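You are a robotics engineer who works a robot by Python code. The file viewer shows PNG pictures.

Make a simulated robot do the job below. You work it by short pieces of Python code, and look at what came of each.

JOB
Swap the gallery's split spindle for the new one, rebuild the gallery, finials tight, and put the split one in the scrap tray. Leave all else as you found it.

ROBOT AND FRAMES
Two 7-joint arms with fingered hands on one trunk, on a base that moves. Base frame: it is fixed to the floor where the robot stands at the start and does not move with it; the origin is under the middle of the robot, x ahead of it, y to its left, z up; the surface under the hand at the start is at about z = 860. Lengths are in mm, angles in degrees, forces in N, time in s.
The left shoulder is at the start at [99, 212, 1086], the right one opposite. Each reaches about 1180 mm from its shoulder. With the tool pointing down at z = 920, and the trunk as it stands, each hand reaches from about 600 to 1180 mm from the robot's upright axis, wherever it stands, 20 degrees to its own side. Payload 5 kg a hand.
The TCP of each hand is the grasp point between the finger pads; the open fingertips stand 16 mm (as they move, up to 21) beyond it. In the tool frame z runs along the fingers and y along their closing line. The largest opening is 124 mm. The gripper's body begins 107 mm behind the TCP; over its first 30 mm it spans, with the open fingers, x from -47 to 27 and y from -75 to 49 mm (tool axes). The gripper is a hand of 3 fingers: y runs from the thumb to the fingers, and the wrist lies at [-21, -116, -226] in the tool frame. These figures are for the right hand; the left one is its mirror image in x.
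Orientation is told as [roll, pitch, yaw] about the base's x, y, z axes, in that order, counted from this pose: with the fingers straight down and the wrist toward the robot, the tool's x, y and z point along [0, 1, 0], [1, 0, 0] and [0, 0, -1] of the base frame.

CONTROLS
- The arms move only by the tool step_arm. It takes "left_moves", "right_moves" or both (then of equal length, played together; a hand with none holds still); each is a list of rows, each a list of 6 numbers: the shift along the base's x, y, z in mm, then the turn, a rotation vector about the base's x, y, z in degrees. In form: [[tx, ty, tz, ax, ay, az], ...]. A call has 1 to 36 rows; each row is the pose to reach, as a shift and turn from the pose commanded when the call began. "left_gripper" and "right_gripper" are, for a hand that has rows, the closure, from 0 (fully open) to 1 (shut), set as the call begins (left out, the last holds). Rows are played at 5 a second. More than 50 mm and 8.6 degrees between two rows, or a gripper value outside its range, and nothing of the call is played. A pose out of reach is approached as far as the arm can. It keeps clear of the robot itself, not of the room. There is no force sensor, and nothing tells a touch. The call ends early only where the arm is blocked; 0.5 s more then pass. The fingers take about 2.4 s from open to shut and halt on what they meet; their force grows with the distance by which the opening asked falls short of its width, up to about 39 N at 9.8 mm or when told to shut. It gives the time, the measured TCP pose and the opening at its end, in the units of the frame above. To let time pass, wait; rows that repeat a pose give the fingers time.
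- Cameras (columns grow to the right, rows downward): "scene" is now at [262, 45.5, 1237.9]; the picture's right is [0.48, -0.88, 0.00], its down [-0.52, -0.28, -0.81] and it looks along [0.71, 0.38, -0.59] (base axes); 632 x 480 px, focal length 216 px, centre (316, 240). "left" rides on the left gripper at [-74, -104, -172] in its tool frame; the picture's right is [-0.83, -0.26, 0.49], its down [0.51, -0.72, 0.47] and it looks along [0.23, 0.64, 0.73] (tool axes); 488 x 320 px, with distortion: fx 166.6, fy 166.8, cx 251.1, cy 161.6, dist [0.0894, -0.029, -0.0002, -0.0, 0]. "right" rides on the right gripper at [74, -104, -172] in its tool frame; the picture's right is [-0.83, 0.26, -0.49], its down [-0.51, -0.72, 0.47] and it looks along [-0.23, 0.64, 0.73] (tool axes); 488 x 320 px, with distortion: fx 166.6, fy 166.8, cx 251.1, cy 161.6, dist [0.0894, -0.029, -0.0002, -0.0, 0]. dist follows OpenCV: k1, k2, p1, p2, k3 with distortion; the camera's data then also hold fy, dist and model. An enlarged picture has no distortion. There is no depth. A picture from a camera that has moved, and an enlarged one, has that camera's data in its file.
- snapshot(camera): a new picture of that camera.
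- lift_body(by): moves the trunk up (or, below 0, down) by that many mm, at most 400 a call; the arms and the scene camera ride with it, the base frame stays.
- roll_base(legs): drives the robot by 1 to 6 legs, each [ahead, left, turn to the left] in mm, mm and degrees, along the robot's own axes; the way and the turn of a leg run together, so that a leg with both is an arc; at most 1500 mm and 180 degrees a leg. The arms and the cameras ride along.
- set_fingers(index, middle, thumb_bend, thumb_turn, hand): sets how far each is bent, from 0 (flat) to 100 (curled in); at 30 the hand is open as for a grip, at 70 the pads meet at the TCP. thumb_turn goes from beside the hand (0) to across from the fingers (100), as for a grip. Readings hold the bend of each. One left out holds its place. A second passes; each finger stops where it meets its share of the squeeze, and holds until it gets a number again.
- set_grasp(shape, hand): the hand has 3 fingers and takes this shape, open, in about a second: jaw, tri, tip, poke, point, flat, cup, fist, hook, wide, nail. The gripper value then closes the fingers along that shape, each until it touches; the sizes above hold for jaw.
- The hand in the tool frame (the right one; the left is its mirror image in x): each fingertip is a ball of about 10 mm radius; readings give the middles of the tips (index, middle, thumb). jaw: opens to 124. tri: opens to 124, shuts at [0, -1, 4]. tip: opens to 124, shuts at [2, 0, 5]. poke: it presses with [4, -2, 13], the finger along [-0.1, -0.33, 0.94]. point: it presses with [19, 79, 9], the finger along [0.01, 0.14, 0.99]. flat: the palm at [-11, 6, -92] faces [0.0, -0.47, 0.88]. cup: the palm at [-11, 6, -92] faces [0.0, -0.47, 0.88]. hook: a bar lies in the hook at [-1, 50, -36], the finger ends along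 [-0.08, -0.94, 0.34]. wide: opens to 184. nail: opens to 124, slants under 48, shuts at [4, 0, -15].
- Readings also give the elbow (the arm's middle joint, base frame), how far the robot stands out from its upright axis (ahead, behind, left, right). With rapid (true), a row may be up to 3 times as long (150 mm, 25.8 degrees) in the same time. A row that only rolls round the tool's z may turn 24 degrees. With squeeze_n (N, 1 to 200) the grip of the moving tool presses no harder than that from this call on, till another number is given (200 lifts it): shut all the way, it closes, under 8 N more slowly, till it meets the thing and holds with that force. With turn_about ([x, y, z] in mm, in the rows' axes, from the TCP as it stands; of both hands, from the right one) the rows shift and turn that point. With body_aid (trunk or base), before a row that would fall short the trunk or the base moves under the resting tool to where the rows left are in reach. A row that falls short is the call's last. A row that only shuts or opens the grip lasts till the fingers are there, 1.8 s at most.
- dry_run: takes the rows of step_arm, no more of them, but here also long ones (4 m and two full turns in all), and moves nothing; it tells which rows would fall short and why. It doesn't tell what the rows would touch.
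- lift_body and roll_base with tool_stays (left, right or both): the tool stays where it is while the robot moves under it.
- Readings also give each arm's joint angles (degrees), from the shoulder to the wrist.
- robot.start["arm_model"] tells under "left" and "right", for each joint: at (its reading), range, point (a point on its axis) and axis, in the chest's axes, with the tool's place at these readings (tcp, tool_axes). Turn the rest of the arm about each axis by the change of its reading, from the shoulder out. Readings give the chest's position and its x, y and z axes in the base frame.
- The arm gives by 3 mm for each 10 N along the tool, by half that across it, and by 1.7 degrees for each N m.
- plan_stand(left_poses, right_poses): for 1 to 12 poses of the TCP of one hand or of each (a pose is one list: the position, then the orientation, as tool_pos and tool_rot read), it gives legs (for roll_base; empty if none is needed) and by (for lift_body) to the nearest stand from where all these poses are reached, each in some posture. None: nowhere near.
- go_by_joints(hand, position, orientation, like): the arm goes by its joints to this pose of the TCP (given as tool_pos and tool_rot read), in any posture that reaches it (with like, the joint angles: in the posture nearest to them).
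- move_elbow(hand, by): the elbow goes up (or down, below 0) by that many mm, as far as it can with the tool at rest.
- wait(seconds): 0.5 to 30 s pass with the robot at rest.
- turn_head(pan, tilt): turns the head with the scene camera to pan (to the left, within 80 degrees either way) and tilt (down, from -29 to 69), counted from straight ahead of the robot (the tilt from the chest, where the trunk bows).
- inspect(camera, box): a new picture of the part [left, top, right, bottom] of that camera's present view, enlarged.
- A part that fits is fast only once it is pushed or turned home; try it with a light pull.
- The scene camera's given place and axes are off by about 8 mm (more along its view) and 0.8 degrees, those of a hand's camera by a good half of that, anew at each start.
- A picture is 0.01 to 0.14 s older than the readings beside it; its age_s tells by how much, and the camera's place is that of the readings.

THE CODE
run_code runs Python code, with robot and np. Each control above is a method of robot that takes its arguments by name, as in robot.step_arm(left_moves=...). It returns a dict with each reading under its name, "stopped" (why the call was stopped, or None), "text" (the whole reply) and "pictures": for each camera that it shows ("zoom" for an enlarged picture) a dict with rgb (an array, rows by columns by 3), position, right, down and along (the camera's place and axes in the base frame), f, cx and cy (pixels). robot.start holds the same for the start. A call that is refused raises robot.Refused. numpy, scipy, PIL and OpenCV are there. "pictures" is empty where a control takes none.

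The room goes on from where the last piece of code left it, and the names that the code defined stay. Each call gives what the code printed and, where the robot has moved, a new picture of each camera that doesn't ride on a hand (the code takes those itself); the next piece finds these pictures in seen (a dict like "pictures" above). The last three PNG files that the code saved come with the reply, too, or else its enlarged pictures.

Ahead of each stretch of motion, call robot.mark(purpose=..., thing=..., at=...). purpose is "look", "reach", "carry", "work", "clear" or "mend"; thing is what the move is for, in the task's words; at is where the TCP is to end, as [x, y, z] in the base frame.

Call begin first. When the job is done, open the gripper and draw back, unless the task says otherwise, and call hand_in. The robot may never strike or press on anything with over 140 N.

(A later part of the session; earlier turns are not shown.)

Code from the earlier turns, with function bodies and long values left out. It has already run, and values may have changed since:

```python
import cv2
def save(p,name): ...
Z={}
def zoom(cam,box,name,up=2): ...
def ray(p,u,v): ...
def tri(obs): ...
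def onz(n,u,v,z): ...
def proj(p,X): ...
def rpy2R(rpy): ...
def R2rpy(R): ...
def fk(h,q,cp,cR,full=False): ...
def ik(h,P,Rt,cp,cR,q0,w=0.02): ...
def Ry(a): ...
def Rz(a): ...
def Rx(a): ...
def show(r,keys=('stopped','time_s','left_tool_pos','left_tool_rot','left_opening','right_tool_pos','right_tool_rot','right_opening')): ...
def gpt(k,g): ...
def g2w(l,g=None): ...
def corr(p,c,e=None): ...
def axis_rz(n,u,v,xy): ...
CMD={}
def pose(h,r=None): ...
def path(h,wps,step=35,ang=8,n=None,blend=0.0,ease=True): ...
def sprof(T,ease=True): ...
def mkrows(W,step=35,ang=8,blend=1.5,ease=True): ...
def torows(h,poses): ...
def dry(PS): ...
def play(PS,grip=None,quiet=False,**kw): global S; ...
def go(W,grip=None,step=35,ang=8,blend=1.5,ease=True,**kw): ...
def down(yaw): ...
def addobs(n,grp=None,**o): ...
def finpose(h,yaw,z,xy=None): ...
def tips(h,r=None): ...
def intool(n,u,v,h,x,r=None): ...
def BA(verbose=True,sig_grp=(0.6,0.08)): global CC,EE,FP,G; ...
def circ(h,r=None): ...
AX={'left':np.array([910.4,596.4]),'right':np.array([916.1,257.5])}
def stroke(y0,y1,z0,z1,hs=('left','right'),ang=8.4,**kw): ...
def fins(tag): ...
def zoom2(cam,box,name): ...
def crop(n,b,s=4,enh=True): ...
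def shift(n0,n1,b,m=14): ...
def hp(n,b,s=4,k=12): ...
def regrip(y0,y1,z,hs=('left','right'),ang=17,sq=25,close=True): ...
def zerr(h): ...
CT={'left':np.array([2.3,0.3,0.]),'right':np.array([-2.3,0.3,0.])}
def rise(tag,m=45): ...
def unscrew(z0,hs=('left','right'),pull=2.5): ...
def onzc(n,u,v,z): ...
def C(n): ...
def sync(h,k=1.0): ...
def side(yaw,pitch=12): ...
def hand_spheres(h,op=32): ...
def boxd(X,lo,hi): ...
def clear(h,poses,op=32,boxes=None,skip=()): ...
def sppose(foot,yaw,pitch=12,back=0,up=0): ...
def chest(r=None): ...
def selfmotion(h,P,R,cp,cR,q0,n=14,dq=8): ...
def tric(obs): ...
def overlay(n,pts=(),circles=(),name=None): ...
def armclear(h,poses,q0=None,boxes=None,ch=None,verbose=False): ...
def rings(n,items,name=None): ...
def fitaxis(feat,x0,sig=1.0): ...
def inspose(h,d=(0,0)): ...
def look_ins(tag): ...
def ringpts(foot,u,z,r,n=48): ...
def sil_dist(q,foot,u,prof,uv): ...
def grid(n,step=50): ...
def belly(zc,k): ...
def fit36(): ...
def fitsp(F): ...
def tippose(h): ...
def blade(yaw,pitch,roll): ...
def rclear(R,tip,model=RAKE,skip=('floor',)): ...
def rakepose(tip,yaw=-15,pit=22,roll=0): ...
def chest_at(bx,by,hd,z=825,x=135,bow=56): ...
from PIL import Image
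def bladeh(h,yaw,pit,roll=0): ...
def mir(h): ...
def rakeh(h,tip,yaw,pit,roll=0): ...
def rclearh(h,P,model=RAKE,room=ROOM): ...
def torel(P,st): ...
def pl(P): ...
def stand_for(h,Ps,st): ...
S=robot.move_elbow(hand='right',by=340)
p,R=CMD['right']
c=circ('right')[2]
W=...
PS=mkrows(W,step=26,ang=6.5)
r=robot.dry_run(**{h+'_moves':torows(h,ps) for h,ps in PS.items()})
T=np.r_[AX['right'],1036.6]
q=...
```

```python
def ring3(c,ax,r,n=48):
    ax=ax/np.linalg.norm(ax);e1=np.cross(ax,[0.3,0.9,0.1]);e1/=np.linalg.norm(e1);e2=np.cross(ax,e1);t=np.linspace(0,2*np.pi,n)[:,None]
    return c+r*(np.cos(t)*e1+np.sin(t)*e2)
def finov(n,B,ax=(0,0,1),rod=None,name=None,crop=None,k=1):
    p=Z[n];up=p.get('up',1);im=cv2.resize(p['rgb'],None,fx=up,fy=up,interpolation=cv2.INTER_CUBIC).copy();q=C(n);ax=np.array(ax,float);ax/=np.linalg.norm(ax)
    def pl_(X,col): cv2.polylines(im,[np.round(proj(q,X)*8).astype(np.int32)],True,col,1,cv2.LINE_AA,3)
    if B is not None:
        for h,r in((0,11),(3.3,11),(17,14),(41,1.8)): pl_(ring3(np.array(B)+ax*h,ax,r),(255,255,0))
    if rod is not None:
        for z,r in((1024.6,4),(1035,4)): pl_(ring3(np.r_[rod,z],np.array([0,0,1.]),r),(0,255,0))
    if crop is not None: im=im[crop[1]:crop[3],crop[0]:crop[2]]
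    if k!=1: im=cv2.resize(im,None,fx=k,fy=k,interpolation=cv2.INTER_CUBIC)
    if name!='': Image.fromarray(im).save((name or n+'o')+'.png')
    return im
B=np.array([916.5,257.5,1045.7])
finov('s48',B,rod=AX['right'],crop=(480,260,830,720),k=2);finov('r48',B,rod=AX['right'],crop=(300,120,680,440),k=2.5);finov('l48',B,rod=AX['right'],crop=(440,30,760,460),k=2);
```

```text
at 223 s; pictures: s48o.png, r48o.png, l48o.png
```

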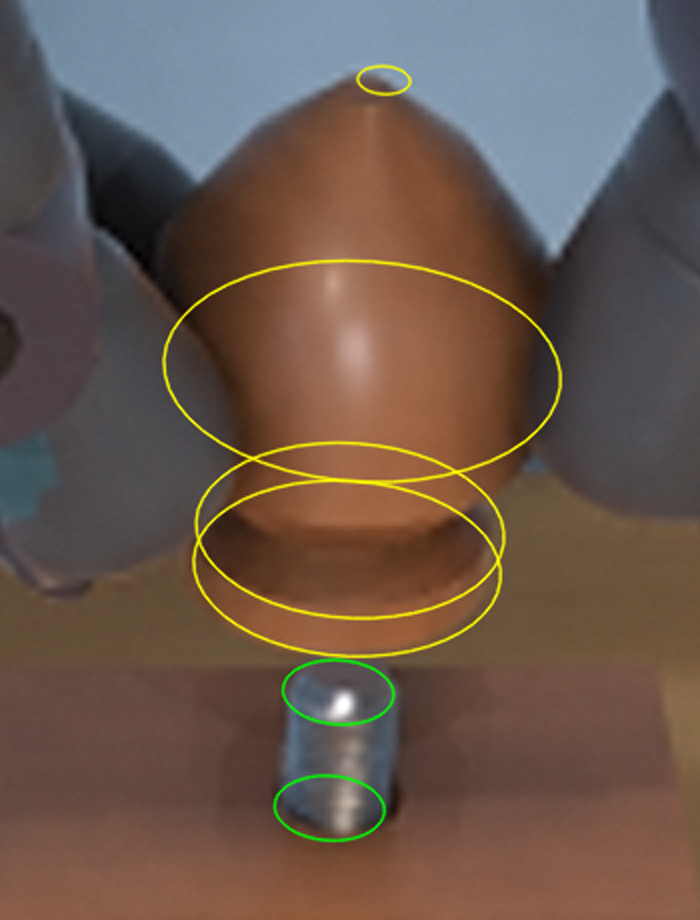

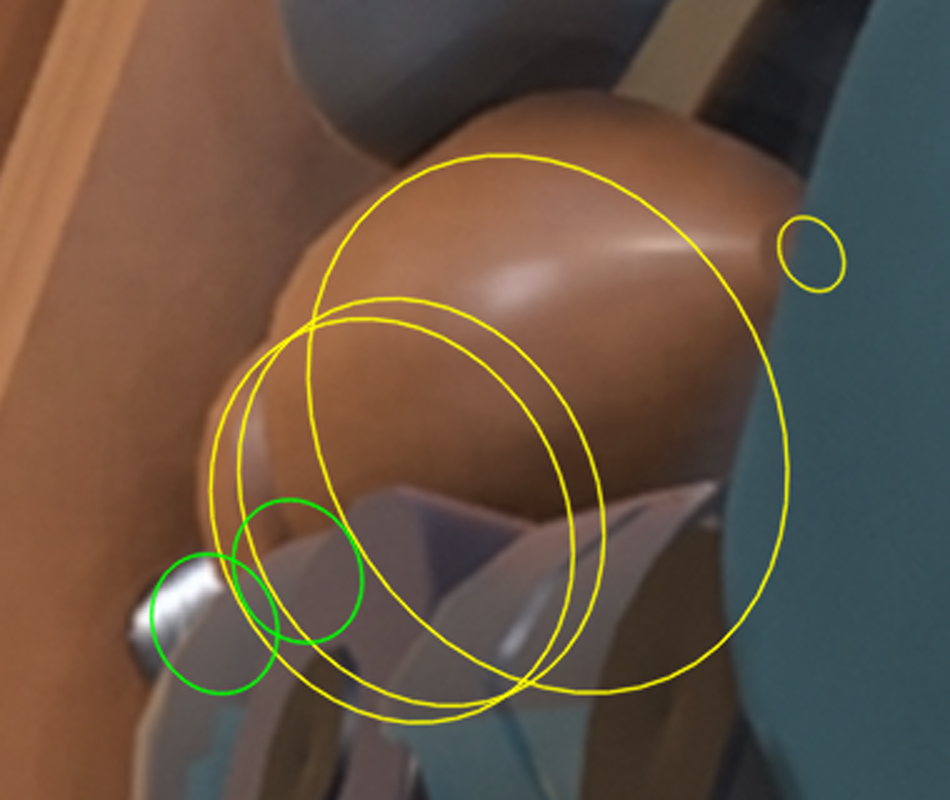

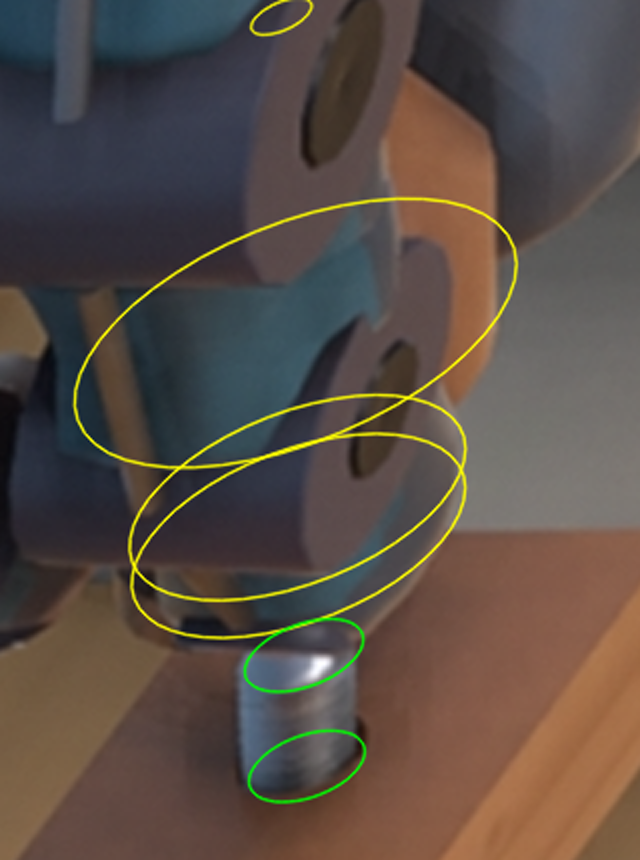

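```python
p,R=CMD['right'];print(p)
PS={'right':[(p+[-0.7,-0.8,-dz],R) for dz in(3,6,8.5,11,13.5,15.5,17.3)]}
play(PS);print(circ('right'))
def look3(tag,T,cams=('right','scene','left'),ws={'right':45,'scene':27,'left':40}):
    for cam in cams:
        w=ws[cam];q=robot.snapshot(camera=cam)['pictures'][cam];X=np.array(T)-q['position'];u=X@q['right']/(X@q['along'])*q['f']+q['cx'];v=X@q['down']/(X@q['along'])*q['f']+q['cy']
        r=robot.inspect(camera=cam,box=[int(u-w),int(v-w*.7),int(u+w),int(v+w*.7)]);p=r['pictures']['zoom'];p['up']=2;Z[cam[0]+tag]=p
def fincrop(n,B,rod,half=32,out=560,ax=(0,0,1),draw=True):
    q=C(n);c=np.r_[rod,1042.] if B is None else np.array(B)+np.array(ax)*14;u=proj(q,c);s=np.linalg.norm(proj(q,c+q['right'])-u)*half
    im=finov(n,B if draw else None,ax,rod if draw else None,name='')
    M=np.array([[out/2/s,0,out/2-u[0]*out/2/s],[0,out/2/s,out/2-u[1]*out/2/s]]);return cv2.warpAffine(im,M,(out,out),flags=cv2.INTER_CUBIC)
def show3(tag,B,rod,cams='rsl',**k): Image.fromarray(np.hstack([fincrop(c+tag,B,rod,**k) for c in cams])).save('v'+tag+'.png')
look3('49',np.r_[AX['right'],1045]);show3('49',[916.3,257.3,1029.1],AX['right'])
```

```text
[ 913.1  257.1 1069. ]
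t224.8 right [ 912.8  256.8 1053.8] [-0.3, -0.1, 89.6] err [0.4 0.5 2.1] [ 0.1 -0.3 -0.4] open 19.8 [[8.4, 17.7, 3.7], [-16.2, 18.2, 5.3], [0.6, -21.9, 3.8]] q [115.6, 35.3, -98.6, 78.6, 124.6, -60.8, -56.4]
(array([-4.27, -0.37]), np.float64(22.072395388700787), array([ 917.09,  256.41, 1049.32]))
at 225 s; pictures: scene, v49.png
```

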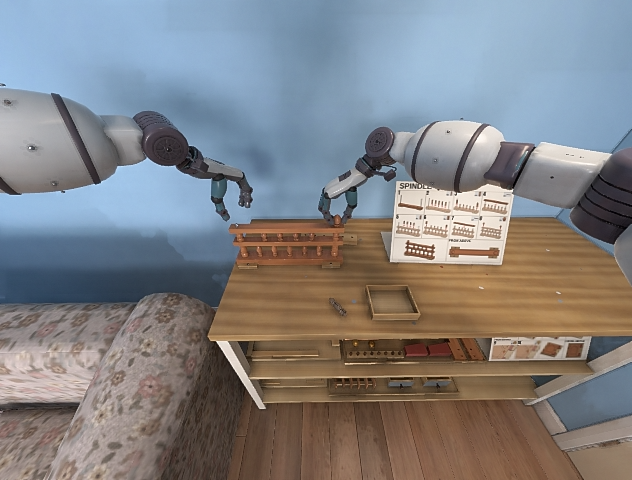

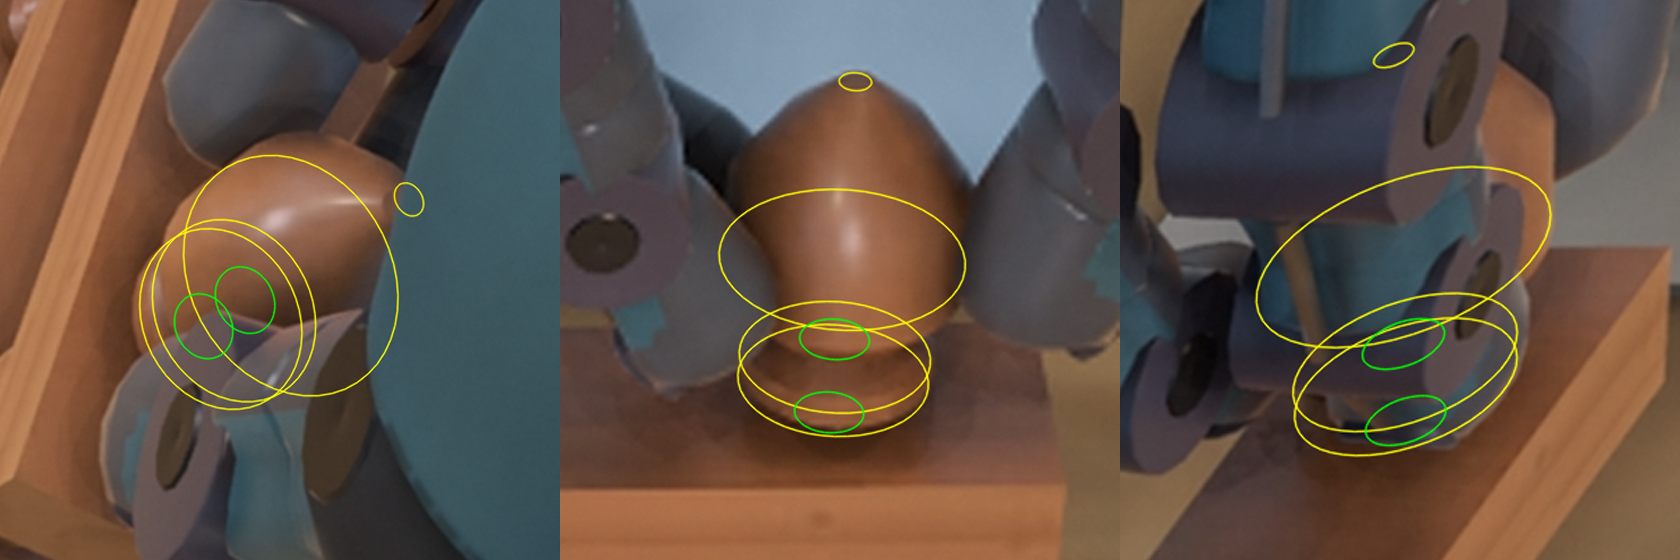

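```python
fins('s50a');rise('s50a')
robot.mark(purpose='work',thing='right finial',at=[919,257,1051])
AX['right']=np.array([916.1,257.2]);CT['right']=np.array([-3.4,0.4,0])
stroke(90,-90,1051.7,1051.2,hs=('right',),ang=12)
print(circ('right'))
fins('s50');rise('s50')
```

```text
s50a rise [(3.99, -60.9, 0.64, 0.999), (4.11, 0.8, 0.983, 0.919)] [ 322.3  327.9 1458.4]
t228.6 right [ 920.6  257.7 1054.1] [0.2, 0.1, -90.5] err [1.1 0.1 2.9] [ 0.1 -0.2 -0.5] open 20.5 [[8.4, 17.7, 3.7], [-15.9, 18.9, 4.0], [0.1, -21.2, 2.9]] q [129.2, 12.3, -119.3, 76.8, 93.2, -101.5, 147.8]
(array([-4.65,  0.15]), np.float64(21.869472647225475), array([ 915.97,  257.6 , 1049.58]))
s50 rise [(1.75, -55.6, 0.494, 0.998), (3.22, -0.1, 0.975, 0.91)] [ 325.8  328.2 1453.6]
at 229 s; pictures: scene, s50a.png, s50.png
```

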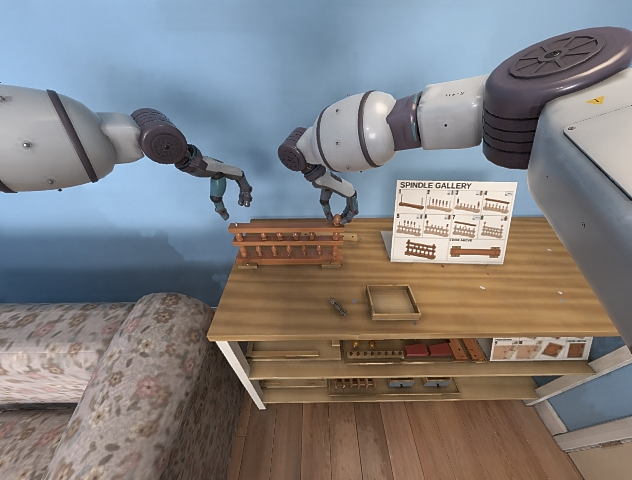

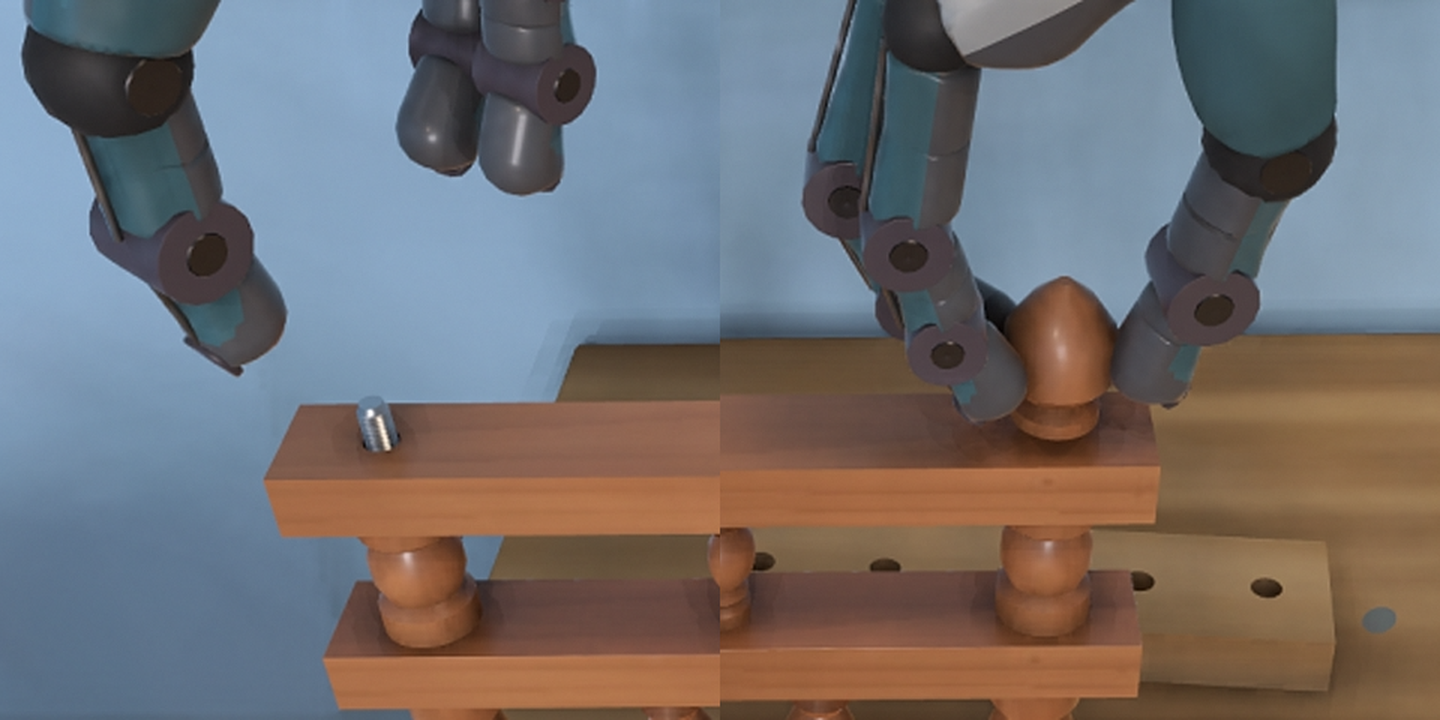

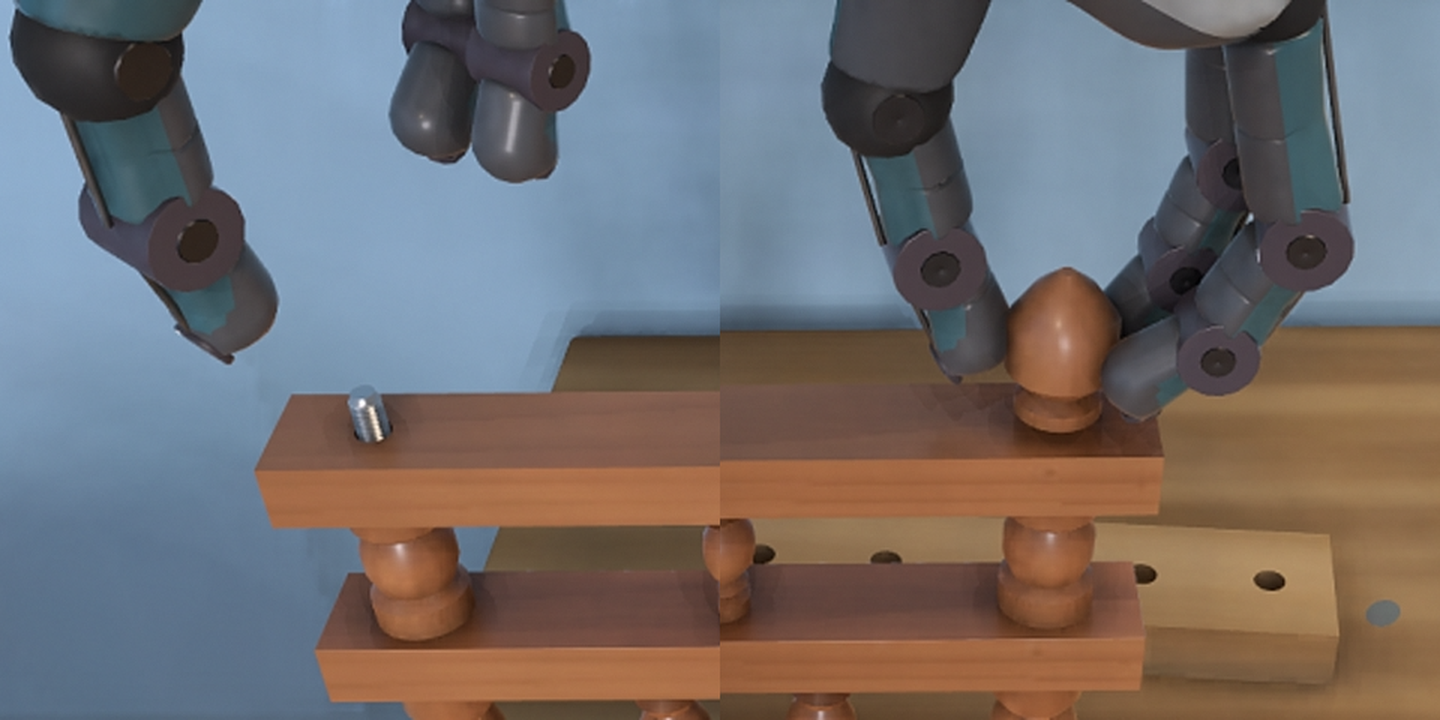

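```python
def back(h,z,y0=-90,y1=90,ang=17,g=0.66):
    ss=sprof(abs(y1-y0)/ang)
    return play({h:[CMD[h]]+[finpose(h,y0+(y1-y0)*s,z,AX[h]) for s in ss]},grip={h:g},quiet=True)
def screw(h,z0,z1,sq,y0=90,y1=-90,ang=14):
    ss=sprof(abs(y1-y0)/ang)
    return play({h:[CMD[h]]+[finpose(h,y0+(y1-y0)*s,z0+(z1-z0)*s,AX[h]) for s in ss]},grip={h:1},squeeze_n=sq)
NS={'right':1,'left':0}
for z,sq in((1051.5,9),(1051.0,12)):
    back('right',z);screw('right',z,z-0.8,sq);NS['right']+=1;t='s51_%d'%NS['right'];fins(t);rise(t)
```

```text
t237.6 right [ 921.5  256.  1052. ] [0.5, 0.0, -90.4] err [ 2.  -1.6  1.3] [-0.  -0.5 -0.4] open 17.4 [[9.9, 14.9, 5.0], [-15.5, 17.4, 5.1], [0.4, -22.6, 2.6]] q [124.4, 14.1, -113.0, 76.5, 87.4, -105.6, 147.9]
s51_2 rise [(4.08, -57.9, 0.618, 0.999), (2.24, -0.4, 0.979, 0.811)] [ 323.1  327.2 1458.6]
t246.7 right [ 919.7  256.8 1049.8] [0.4, 0.1, -90.2] err [ 0.2 -0.8 -0.4] [ 0.1 -0.4 -0.2] open 19.6 [[9.2, 16.8, 5.3], [-16.7, 18.2, 4.5], [0.8, -20.8, 2.6]] q [125.3, 14.0, -113.6, 76.9, 88.0, -105.2, 147.8]
s51_3 rise [(2.34, -57.3, 0.599, 0.998), (2.09, 0.1, 0.986, 0.886)] [ 324.4  327.4 1455.4]
at 247 s; pictures: scene, s51_2.png, s51_3.png
```

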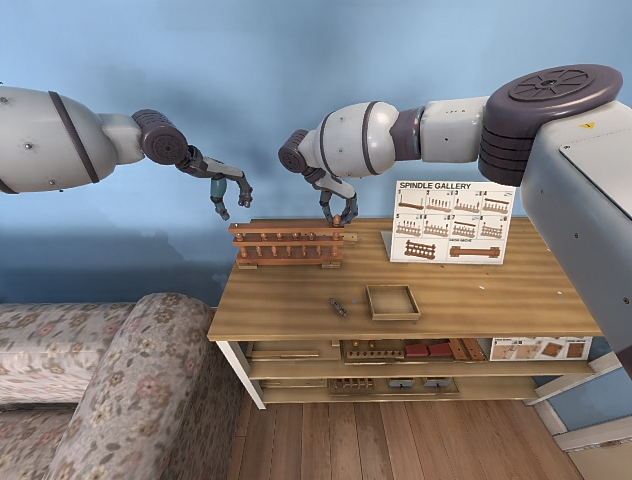

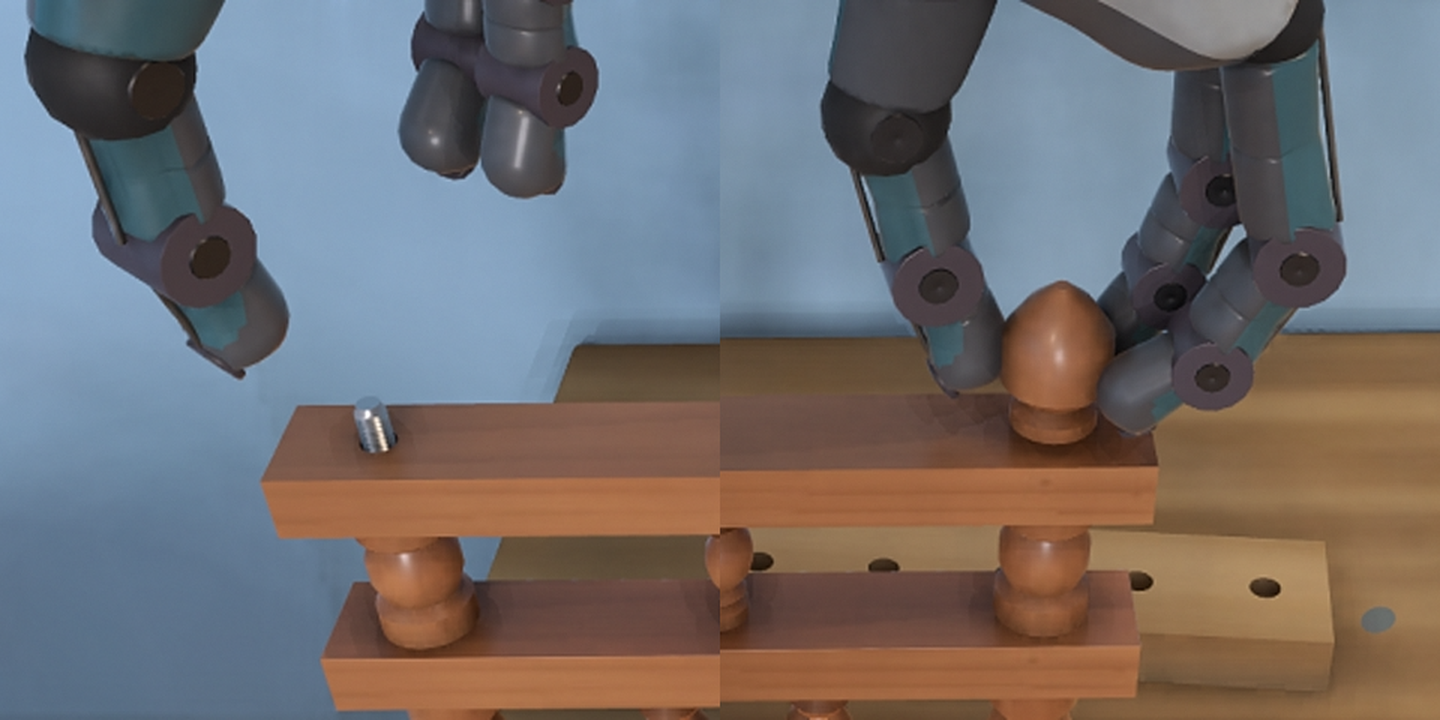

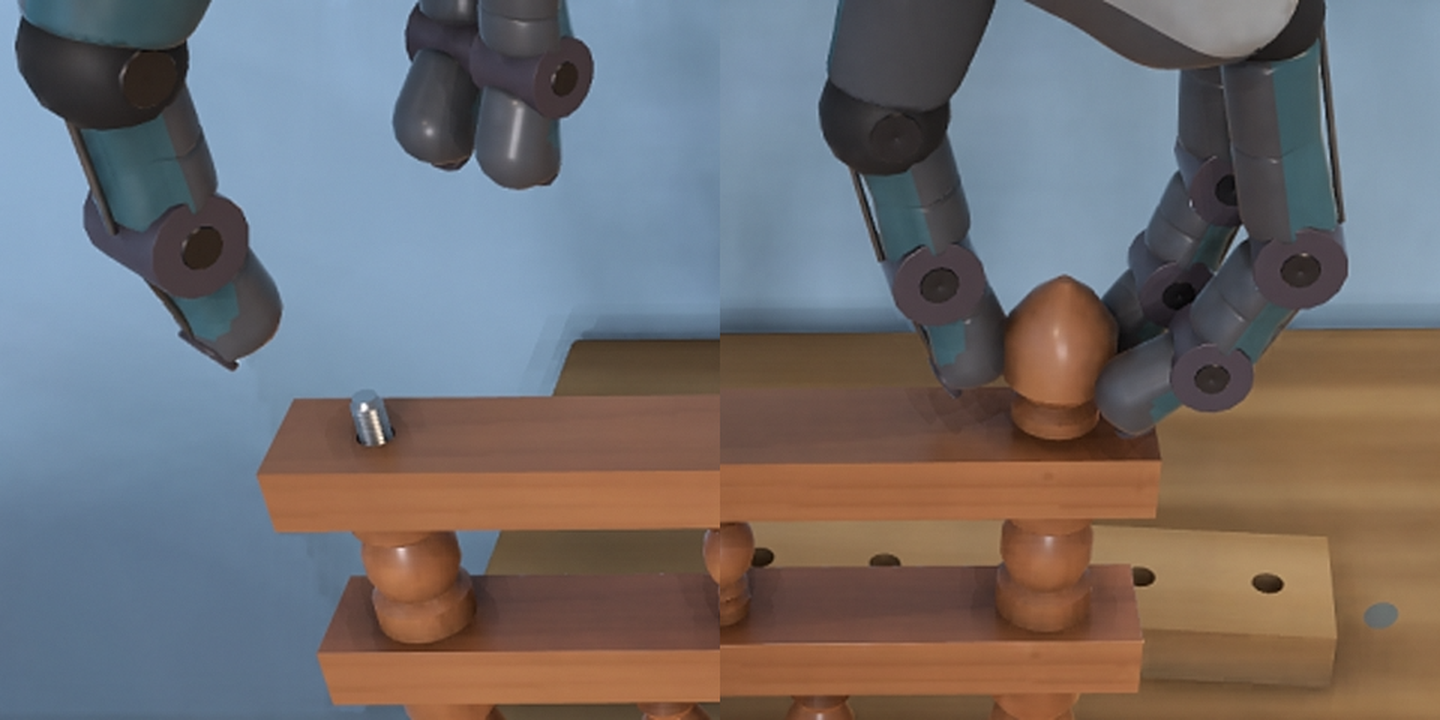

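```python
for z,sq in((1050.8,16),(1050.4,20),(1050.0,22)):
    back('right',z);screw('right',z,z-0.7,sq);NS['right']+=1;t='s51_%d'%NS['right'];fins(t);rise(t)
```

```text
t255.9 right [ 921.5  256.2 1049.6] [0.1, -0.2, -90.1] err [ 2.  -1.4 -0.5] [-0.2 -0.1 -0.1] open 20.8 [[7.7, 17.3, 4.0], [-15.5, 17.8, 3.9], [1.2, -20.6, 3.2]] q [126.0, 13.6, -114.8, 76.8, 89.1, -104.5, 147.8]
s51_4 rise [(2.72, -56.6, 0.563, 0.998), (1.54, -0.5, 0.984, 0.872)] [ 325.4  327.6 1455.3]
t265.0 right [ 921.   256.2 1048.6] [0.4, 0.0, -90.2] err [ 1.5 -1.4 -1.1] [-0.  -0.4 -0.2] open 19.8 [[9.3, 16.7, 3.8], [-15.9, 17.2, 3.6], [-1.3, -20.3, 3.0]] q [124.4, 13.8, -113.5, 76.4, 87.7, -105.2, 147.9]
s51_5 rise [(2.53, -56.0, 0.609, 0.998), (0.47, -0.2, 0.981, 0.804)] [ 322.9  327.4 1458.9]
t274.2 right [ 921.2  257.6 1050.1] [0.1, 0.1, -90.2] err [1.7 0.  0.8] [ 0.1 -0.1 -0.2] open 18.0 [[8.9, 17.0, 4.2], [-15.2, 17.2, 4.8], [0.9, -21.3, 2.9]] q [124.2, 13.8, -113.6, 76.2, 87.9, -105.0, 147.6]
s51_6 rise [(2.8, -56.4, 0.626, 0.998), (-0.26, -0.7, 0.989, 0.794)] [ 321.1  327.2 1461.1]
at 274 s; pictures: scene, s51_4.png, s51_5.png, s51_6.png
```

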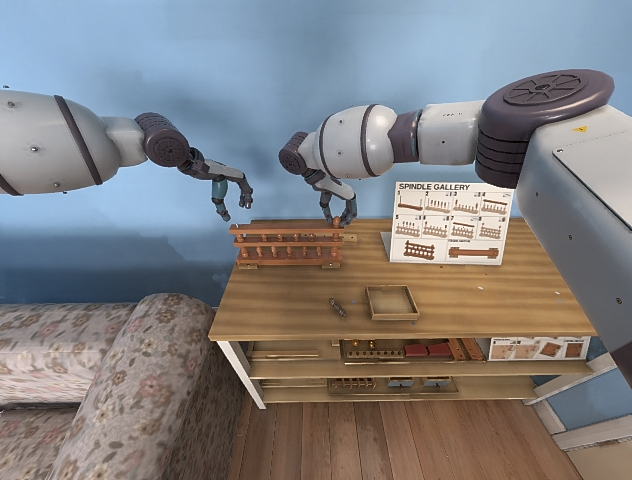

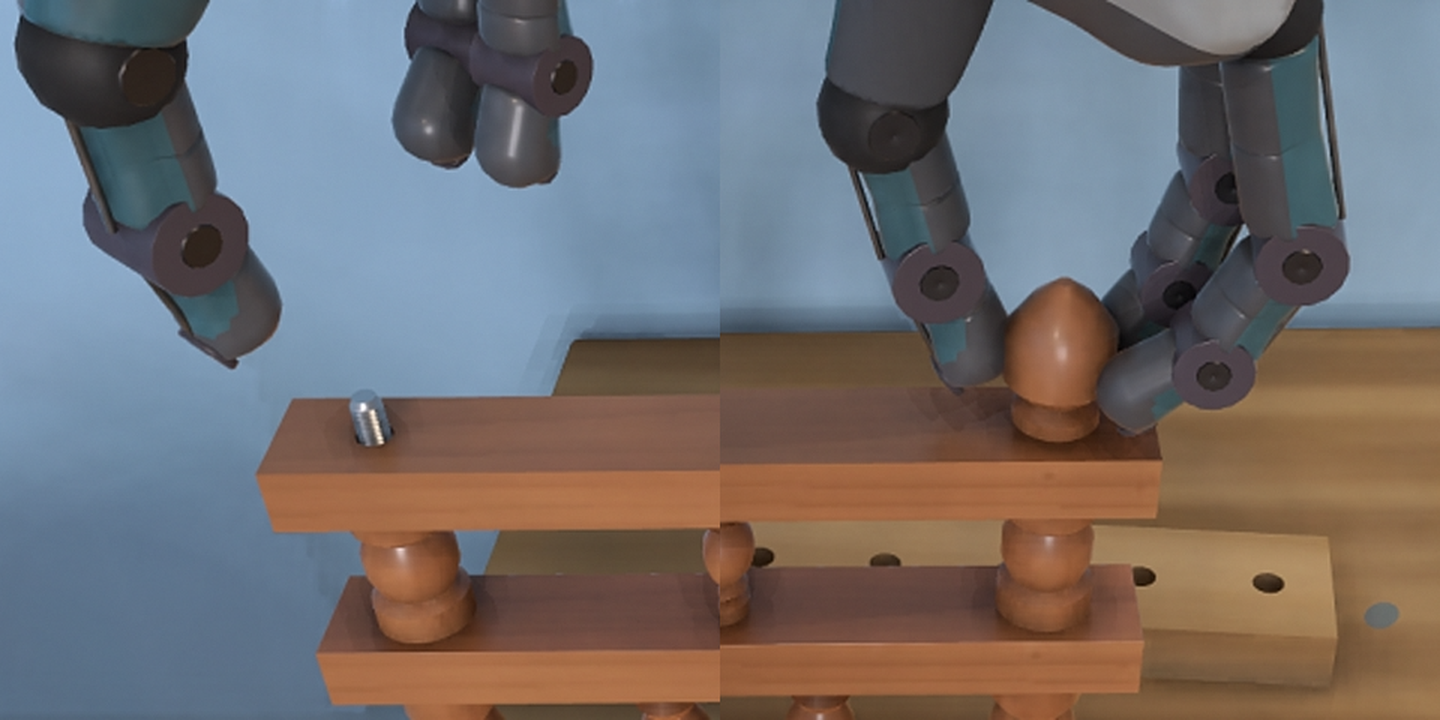

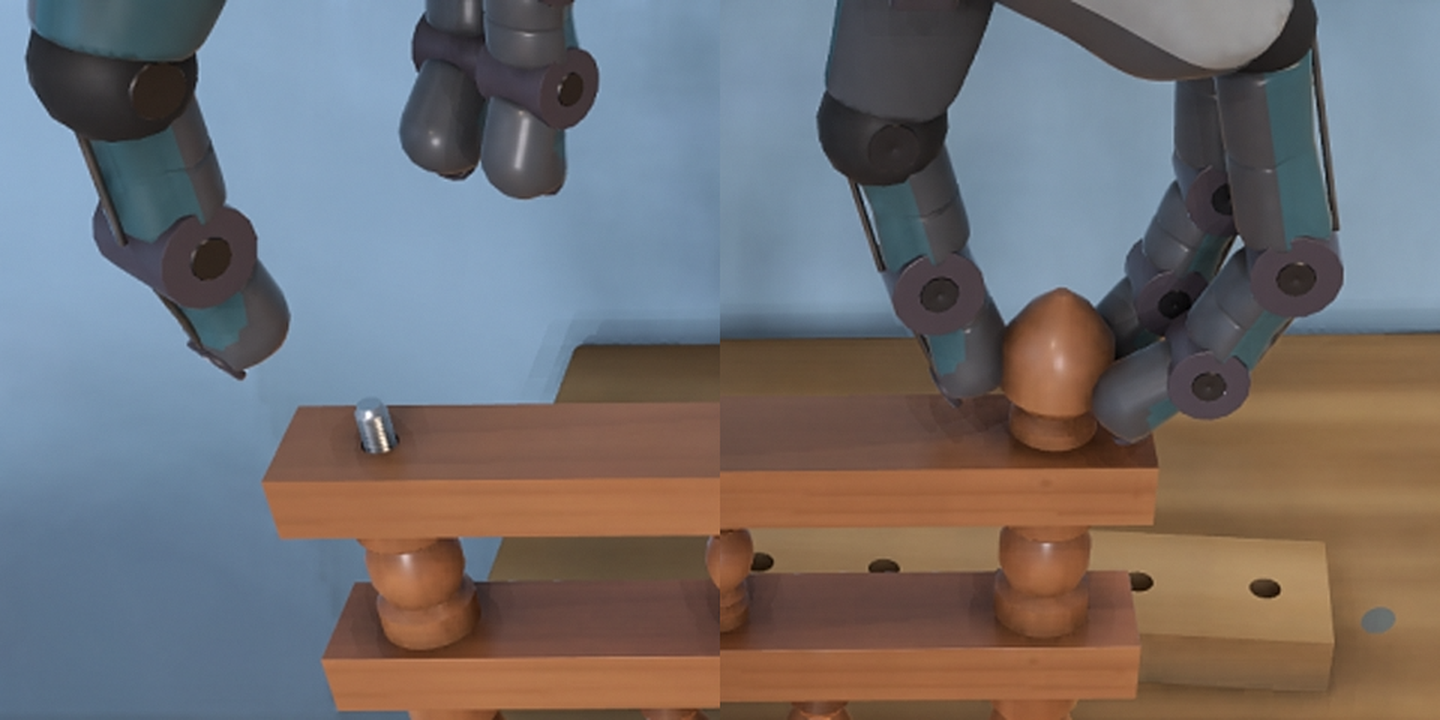

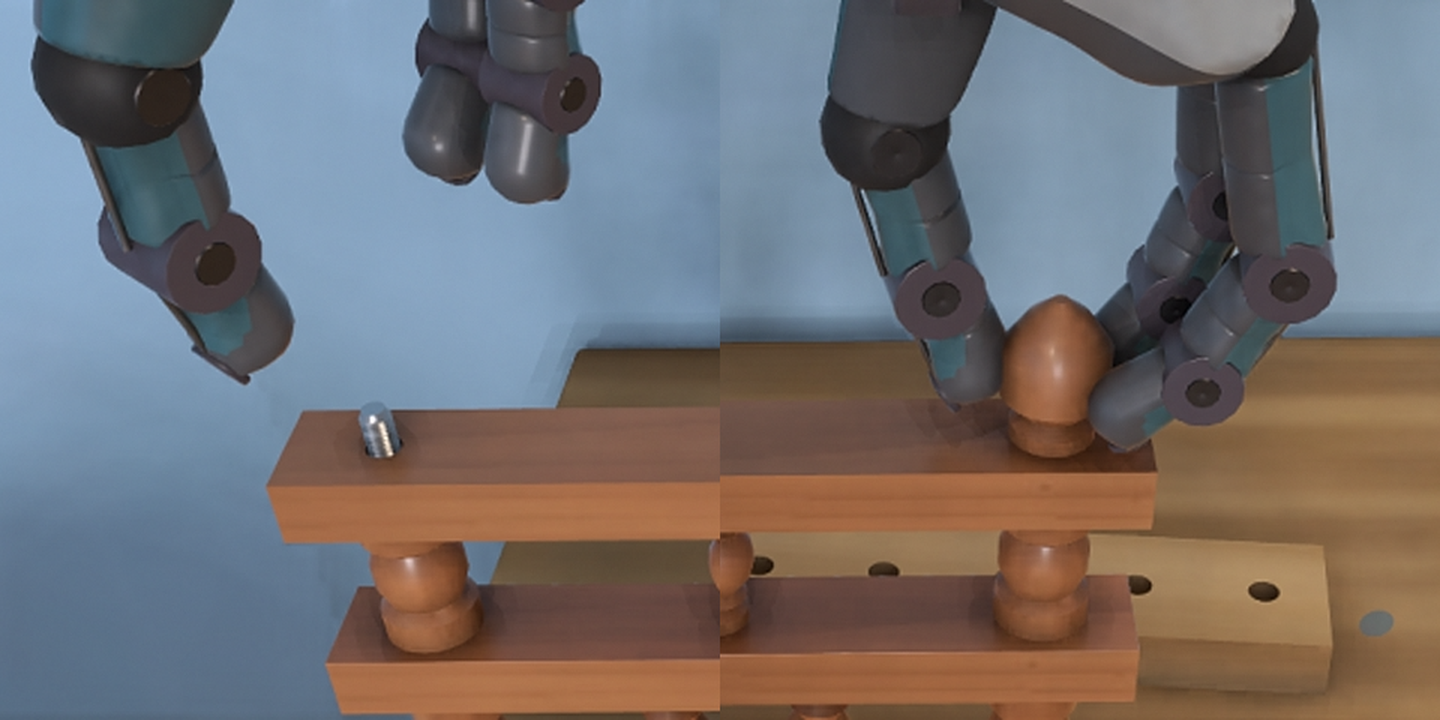

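```python
a=Z['s5aR']['rgb'].copy();b=Z['s51_6R']['rgb'].copy()
for bx in((298,166,324,186),(345,300,390,345),(200,312,372,350)): cv2.rectangle(a,bx[:2],bx[2:],(0,255,0),1)
Image.fromarray(np.hstack([a[120:460,160:460],b[120:460,160:460]])).resize((1500,850),Image.LANCZOS).save('a.png')
```

```text
at 274 s; pictures: a.png
```

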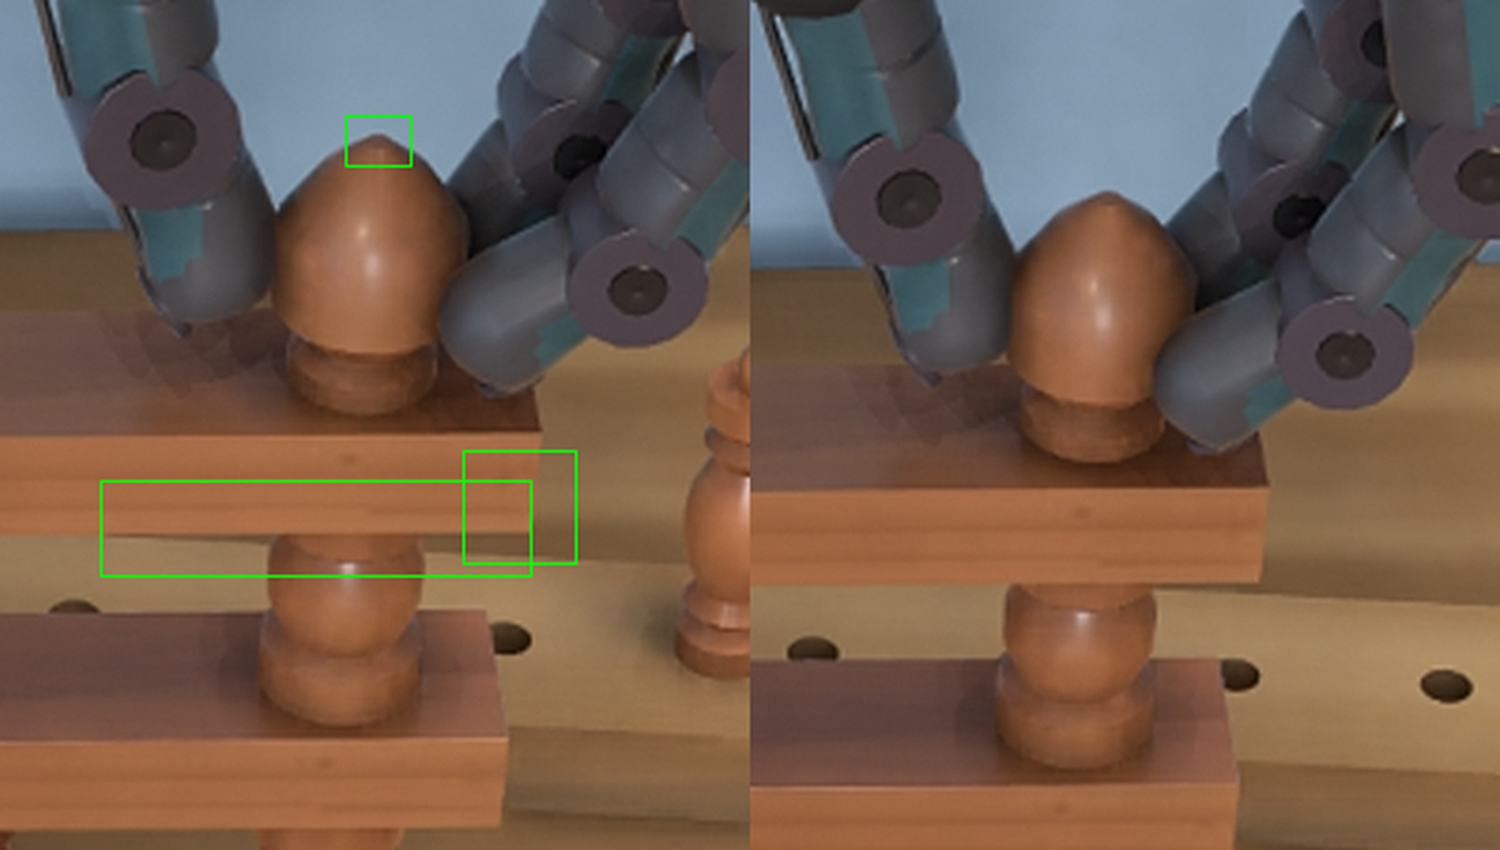

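```python
def rise2(tag,ref='s51_6',s='R',tb=(289,190,317,210),rb=(215,306,372,345),m=25):
    a=shift(ref+s,tag+s,tb,m);b=shift(ref+s,tag+s,rb,m)
    T=gpt('fin'+s,G);K=np.array([T[0]-20,T[1],1024.6]);q0,q1=C(ref+s),C(tag+s)
    pred=(proj(q1,T)-proj(q0,T))-(proj(q1,K)-proj(q0,K));k=proj(q1,T+[0,0,1])-proj(q1,T)
    d=a[0]-b[0]-pred;return (round(float(d[1]/k[1]),2),round(float(d[0]),1),a[1],b[1])
for t in['s50a','s50']+['s51_%d'%i for i in range(2,7)]+['s5a']: print(t,rise2(t,m=30),np.round(Z[t+'R']['position']))
```

```text
s50a (3.32, 2.0, 0.986, 0.93) [ 322.  328. 1458.]
s50 (3.03, 0.2, 0.98, 0.992) [ 326.  328. 1454.]
s51_2 (2.36, -0.3, 0.988, 0.992) [ 323.  327. 1459.]
s51_3 (1.82, 0.1, 0.989, 0.995) [ 324.  327. 1455.]
s51_4 (1.16, -0.6, 0.989, 0.995) [ 325.  328. 1455.]
s51_5 (0.65, 0.3, 0.985, 0.995) [ 323.  327. 1459.]
s51_6 (-0.0, 0.0, 1.0, 1.0) [ 321.  327. 1461.]
s5a (-1.17, -1.5, 0.988, 0.99) [ 331.  328. 1442.]
at 274 s; pictures: none, as the robot has not moved
```

```python
for z,sq in((1049.6,25),(1049.0,32)):
    back('right',z);screw('right',z,z-0.7,sq);NS['right']+=1;t='s51_%d'%NS['right'];fins(t);print(t,rise2(t))
```

```text
t283.5 right [ 921.7  256.9 1047.7] [0.4, -0.2, -90.4] err [ 2.2 -0.7 -1.2] [-0.2 -0.4 -0.4] open 18.3 [[8.9, 14.4, 5.4], [-14.6, 17.7, 4.7], [0.4, -21.0, 2.7]] q [124.7, 14.0, -113.2, 76.5, 87.6, -105.6, 147.9]
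s51_7 (-0.5, -0.3, 0.988, 0.993)
t292.5 right [ 921.8  256.8 1048. ] [0.3, -0.3, -90.2] err [ 2.3 -0.8 -0.3] [-0.3 -0.3 -0.2] open 16.3 [[7.6, 16.6, 5.8], [-15.5, 18.3, 4.2], [-0.2, -20.1, 3.3]] q [124.9, 13.4, -114.8, 76.2, 88.5, -104.5, 147.8]
s51_8 (-1.07, -0.1, 0.989, 0.993)
at 293 s; pictures: scene, s51_7.png, s51_8.png
```

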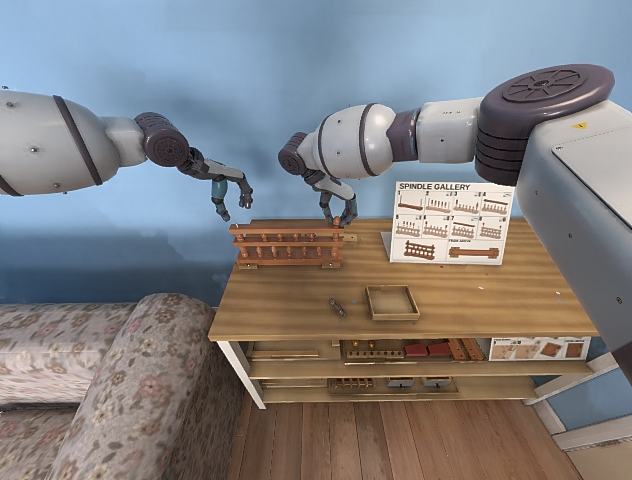

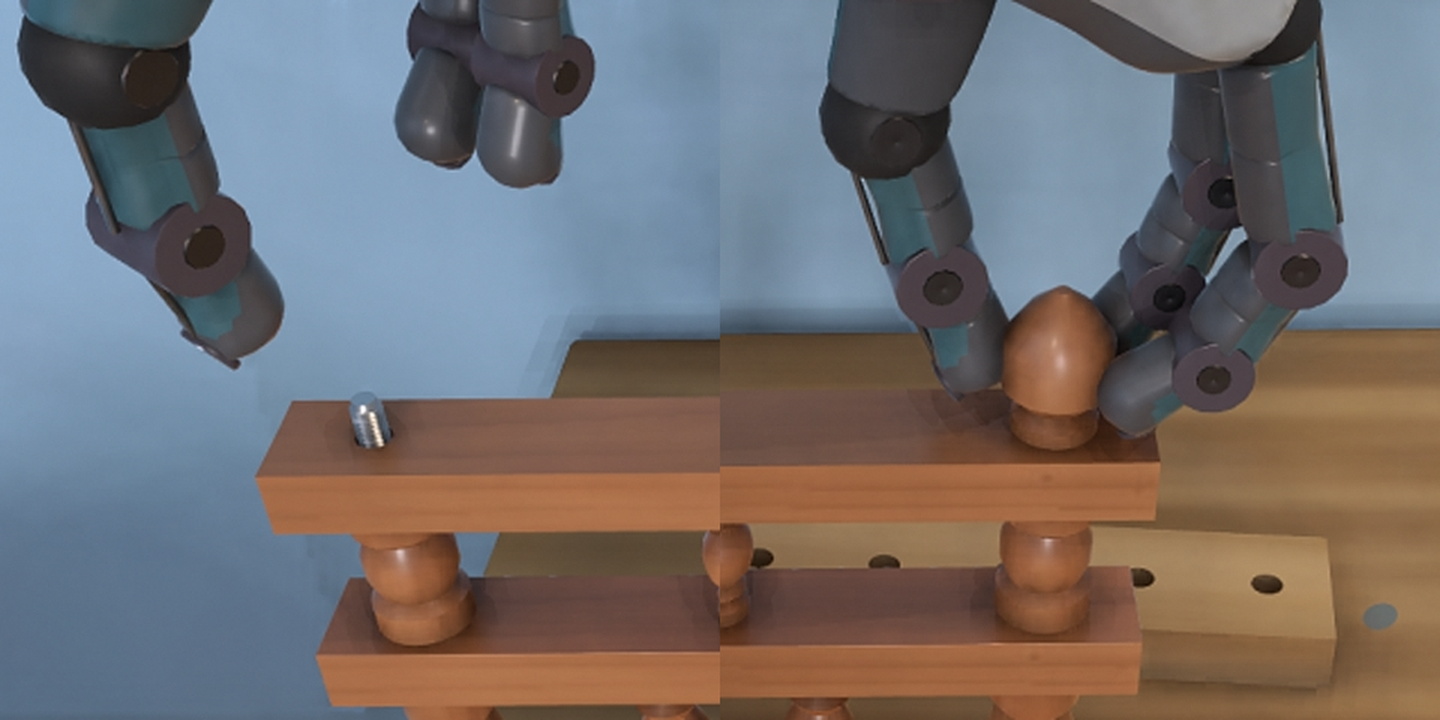

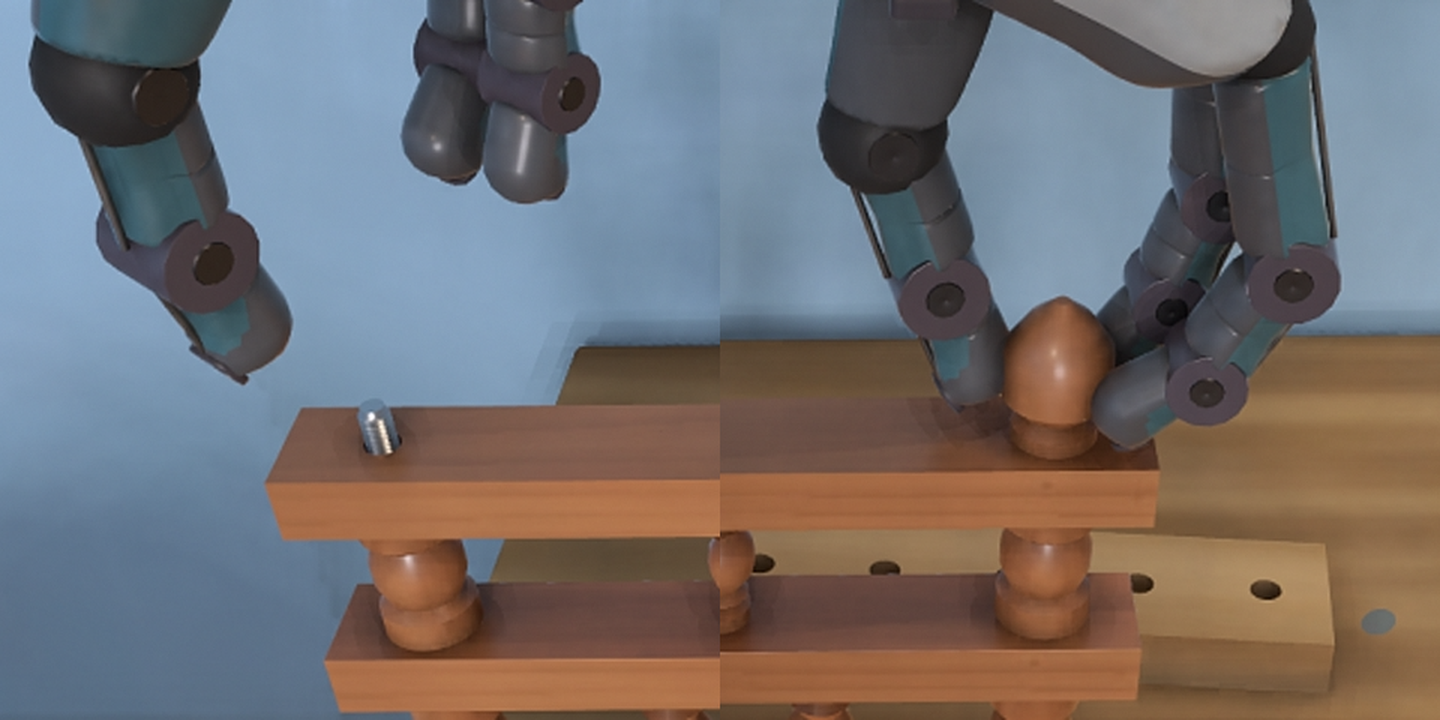

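```python
back('right',1048.6);screw('right',1048.6,1048.2,36,y0=90,y1=0,ang=9)
t='s51_9';fins(t)
try: print(t,rise2(t))
except Exception as e: print(e)
```

```text
t301.3 right [ 916.   263.  1048.3] [0.1, -0.2, 0.0] err [0.3 2.4 0.1] [ 0.1 -0.2  0. ] open 14.6 [[8.9, 14.0, 3.2], [-15.9, 17.7, 5.1], [-1.1, -19.1, 3.2]] q [123.1, 35.5, -107.3, 102.1, 59.7, -64.6, 76.8]
s51_9 (-3.29, 30.3, 0.667, 0.89)
at 301 s; pictures: scene, s51_9.png
```

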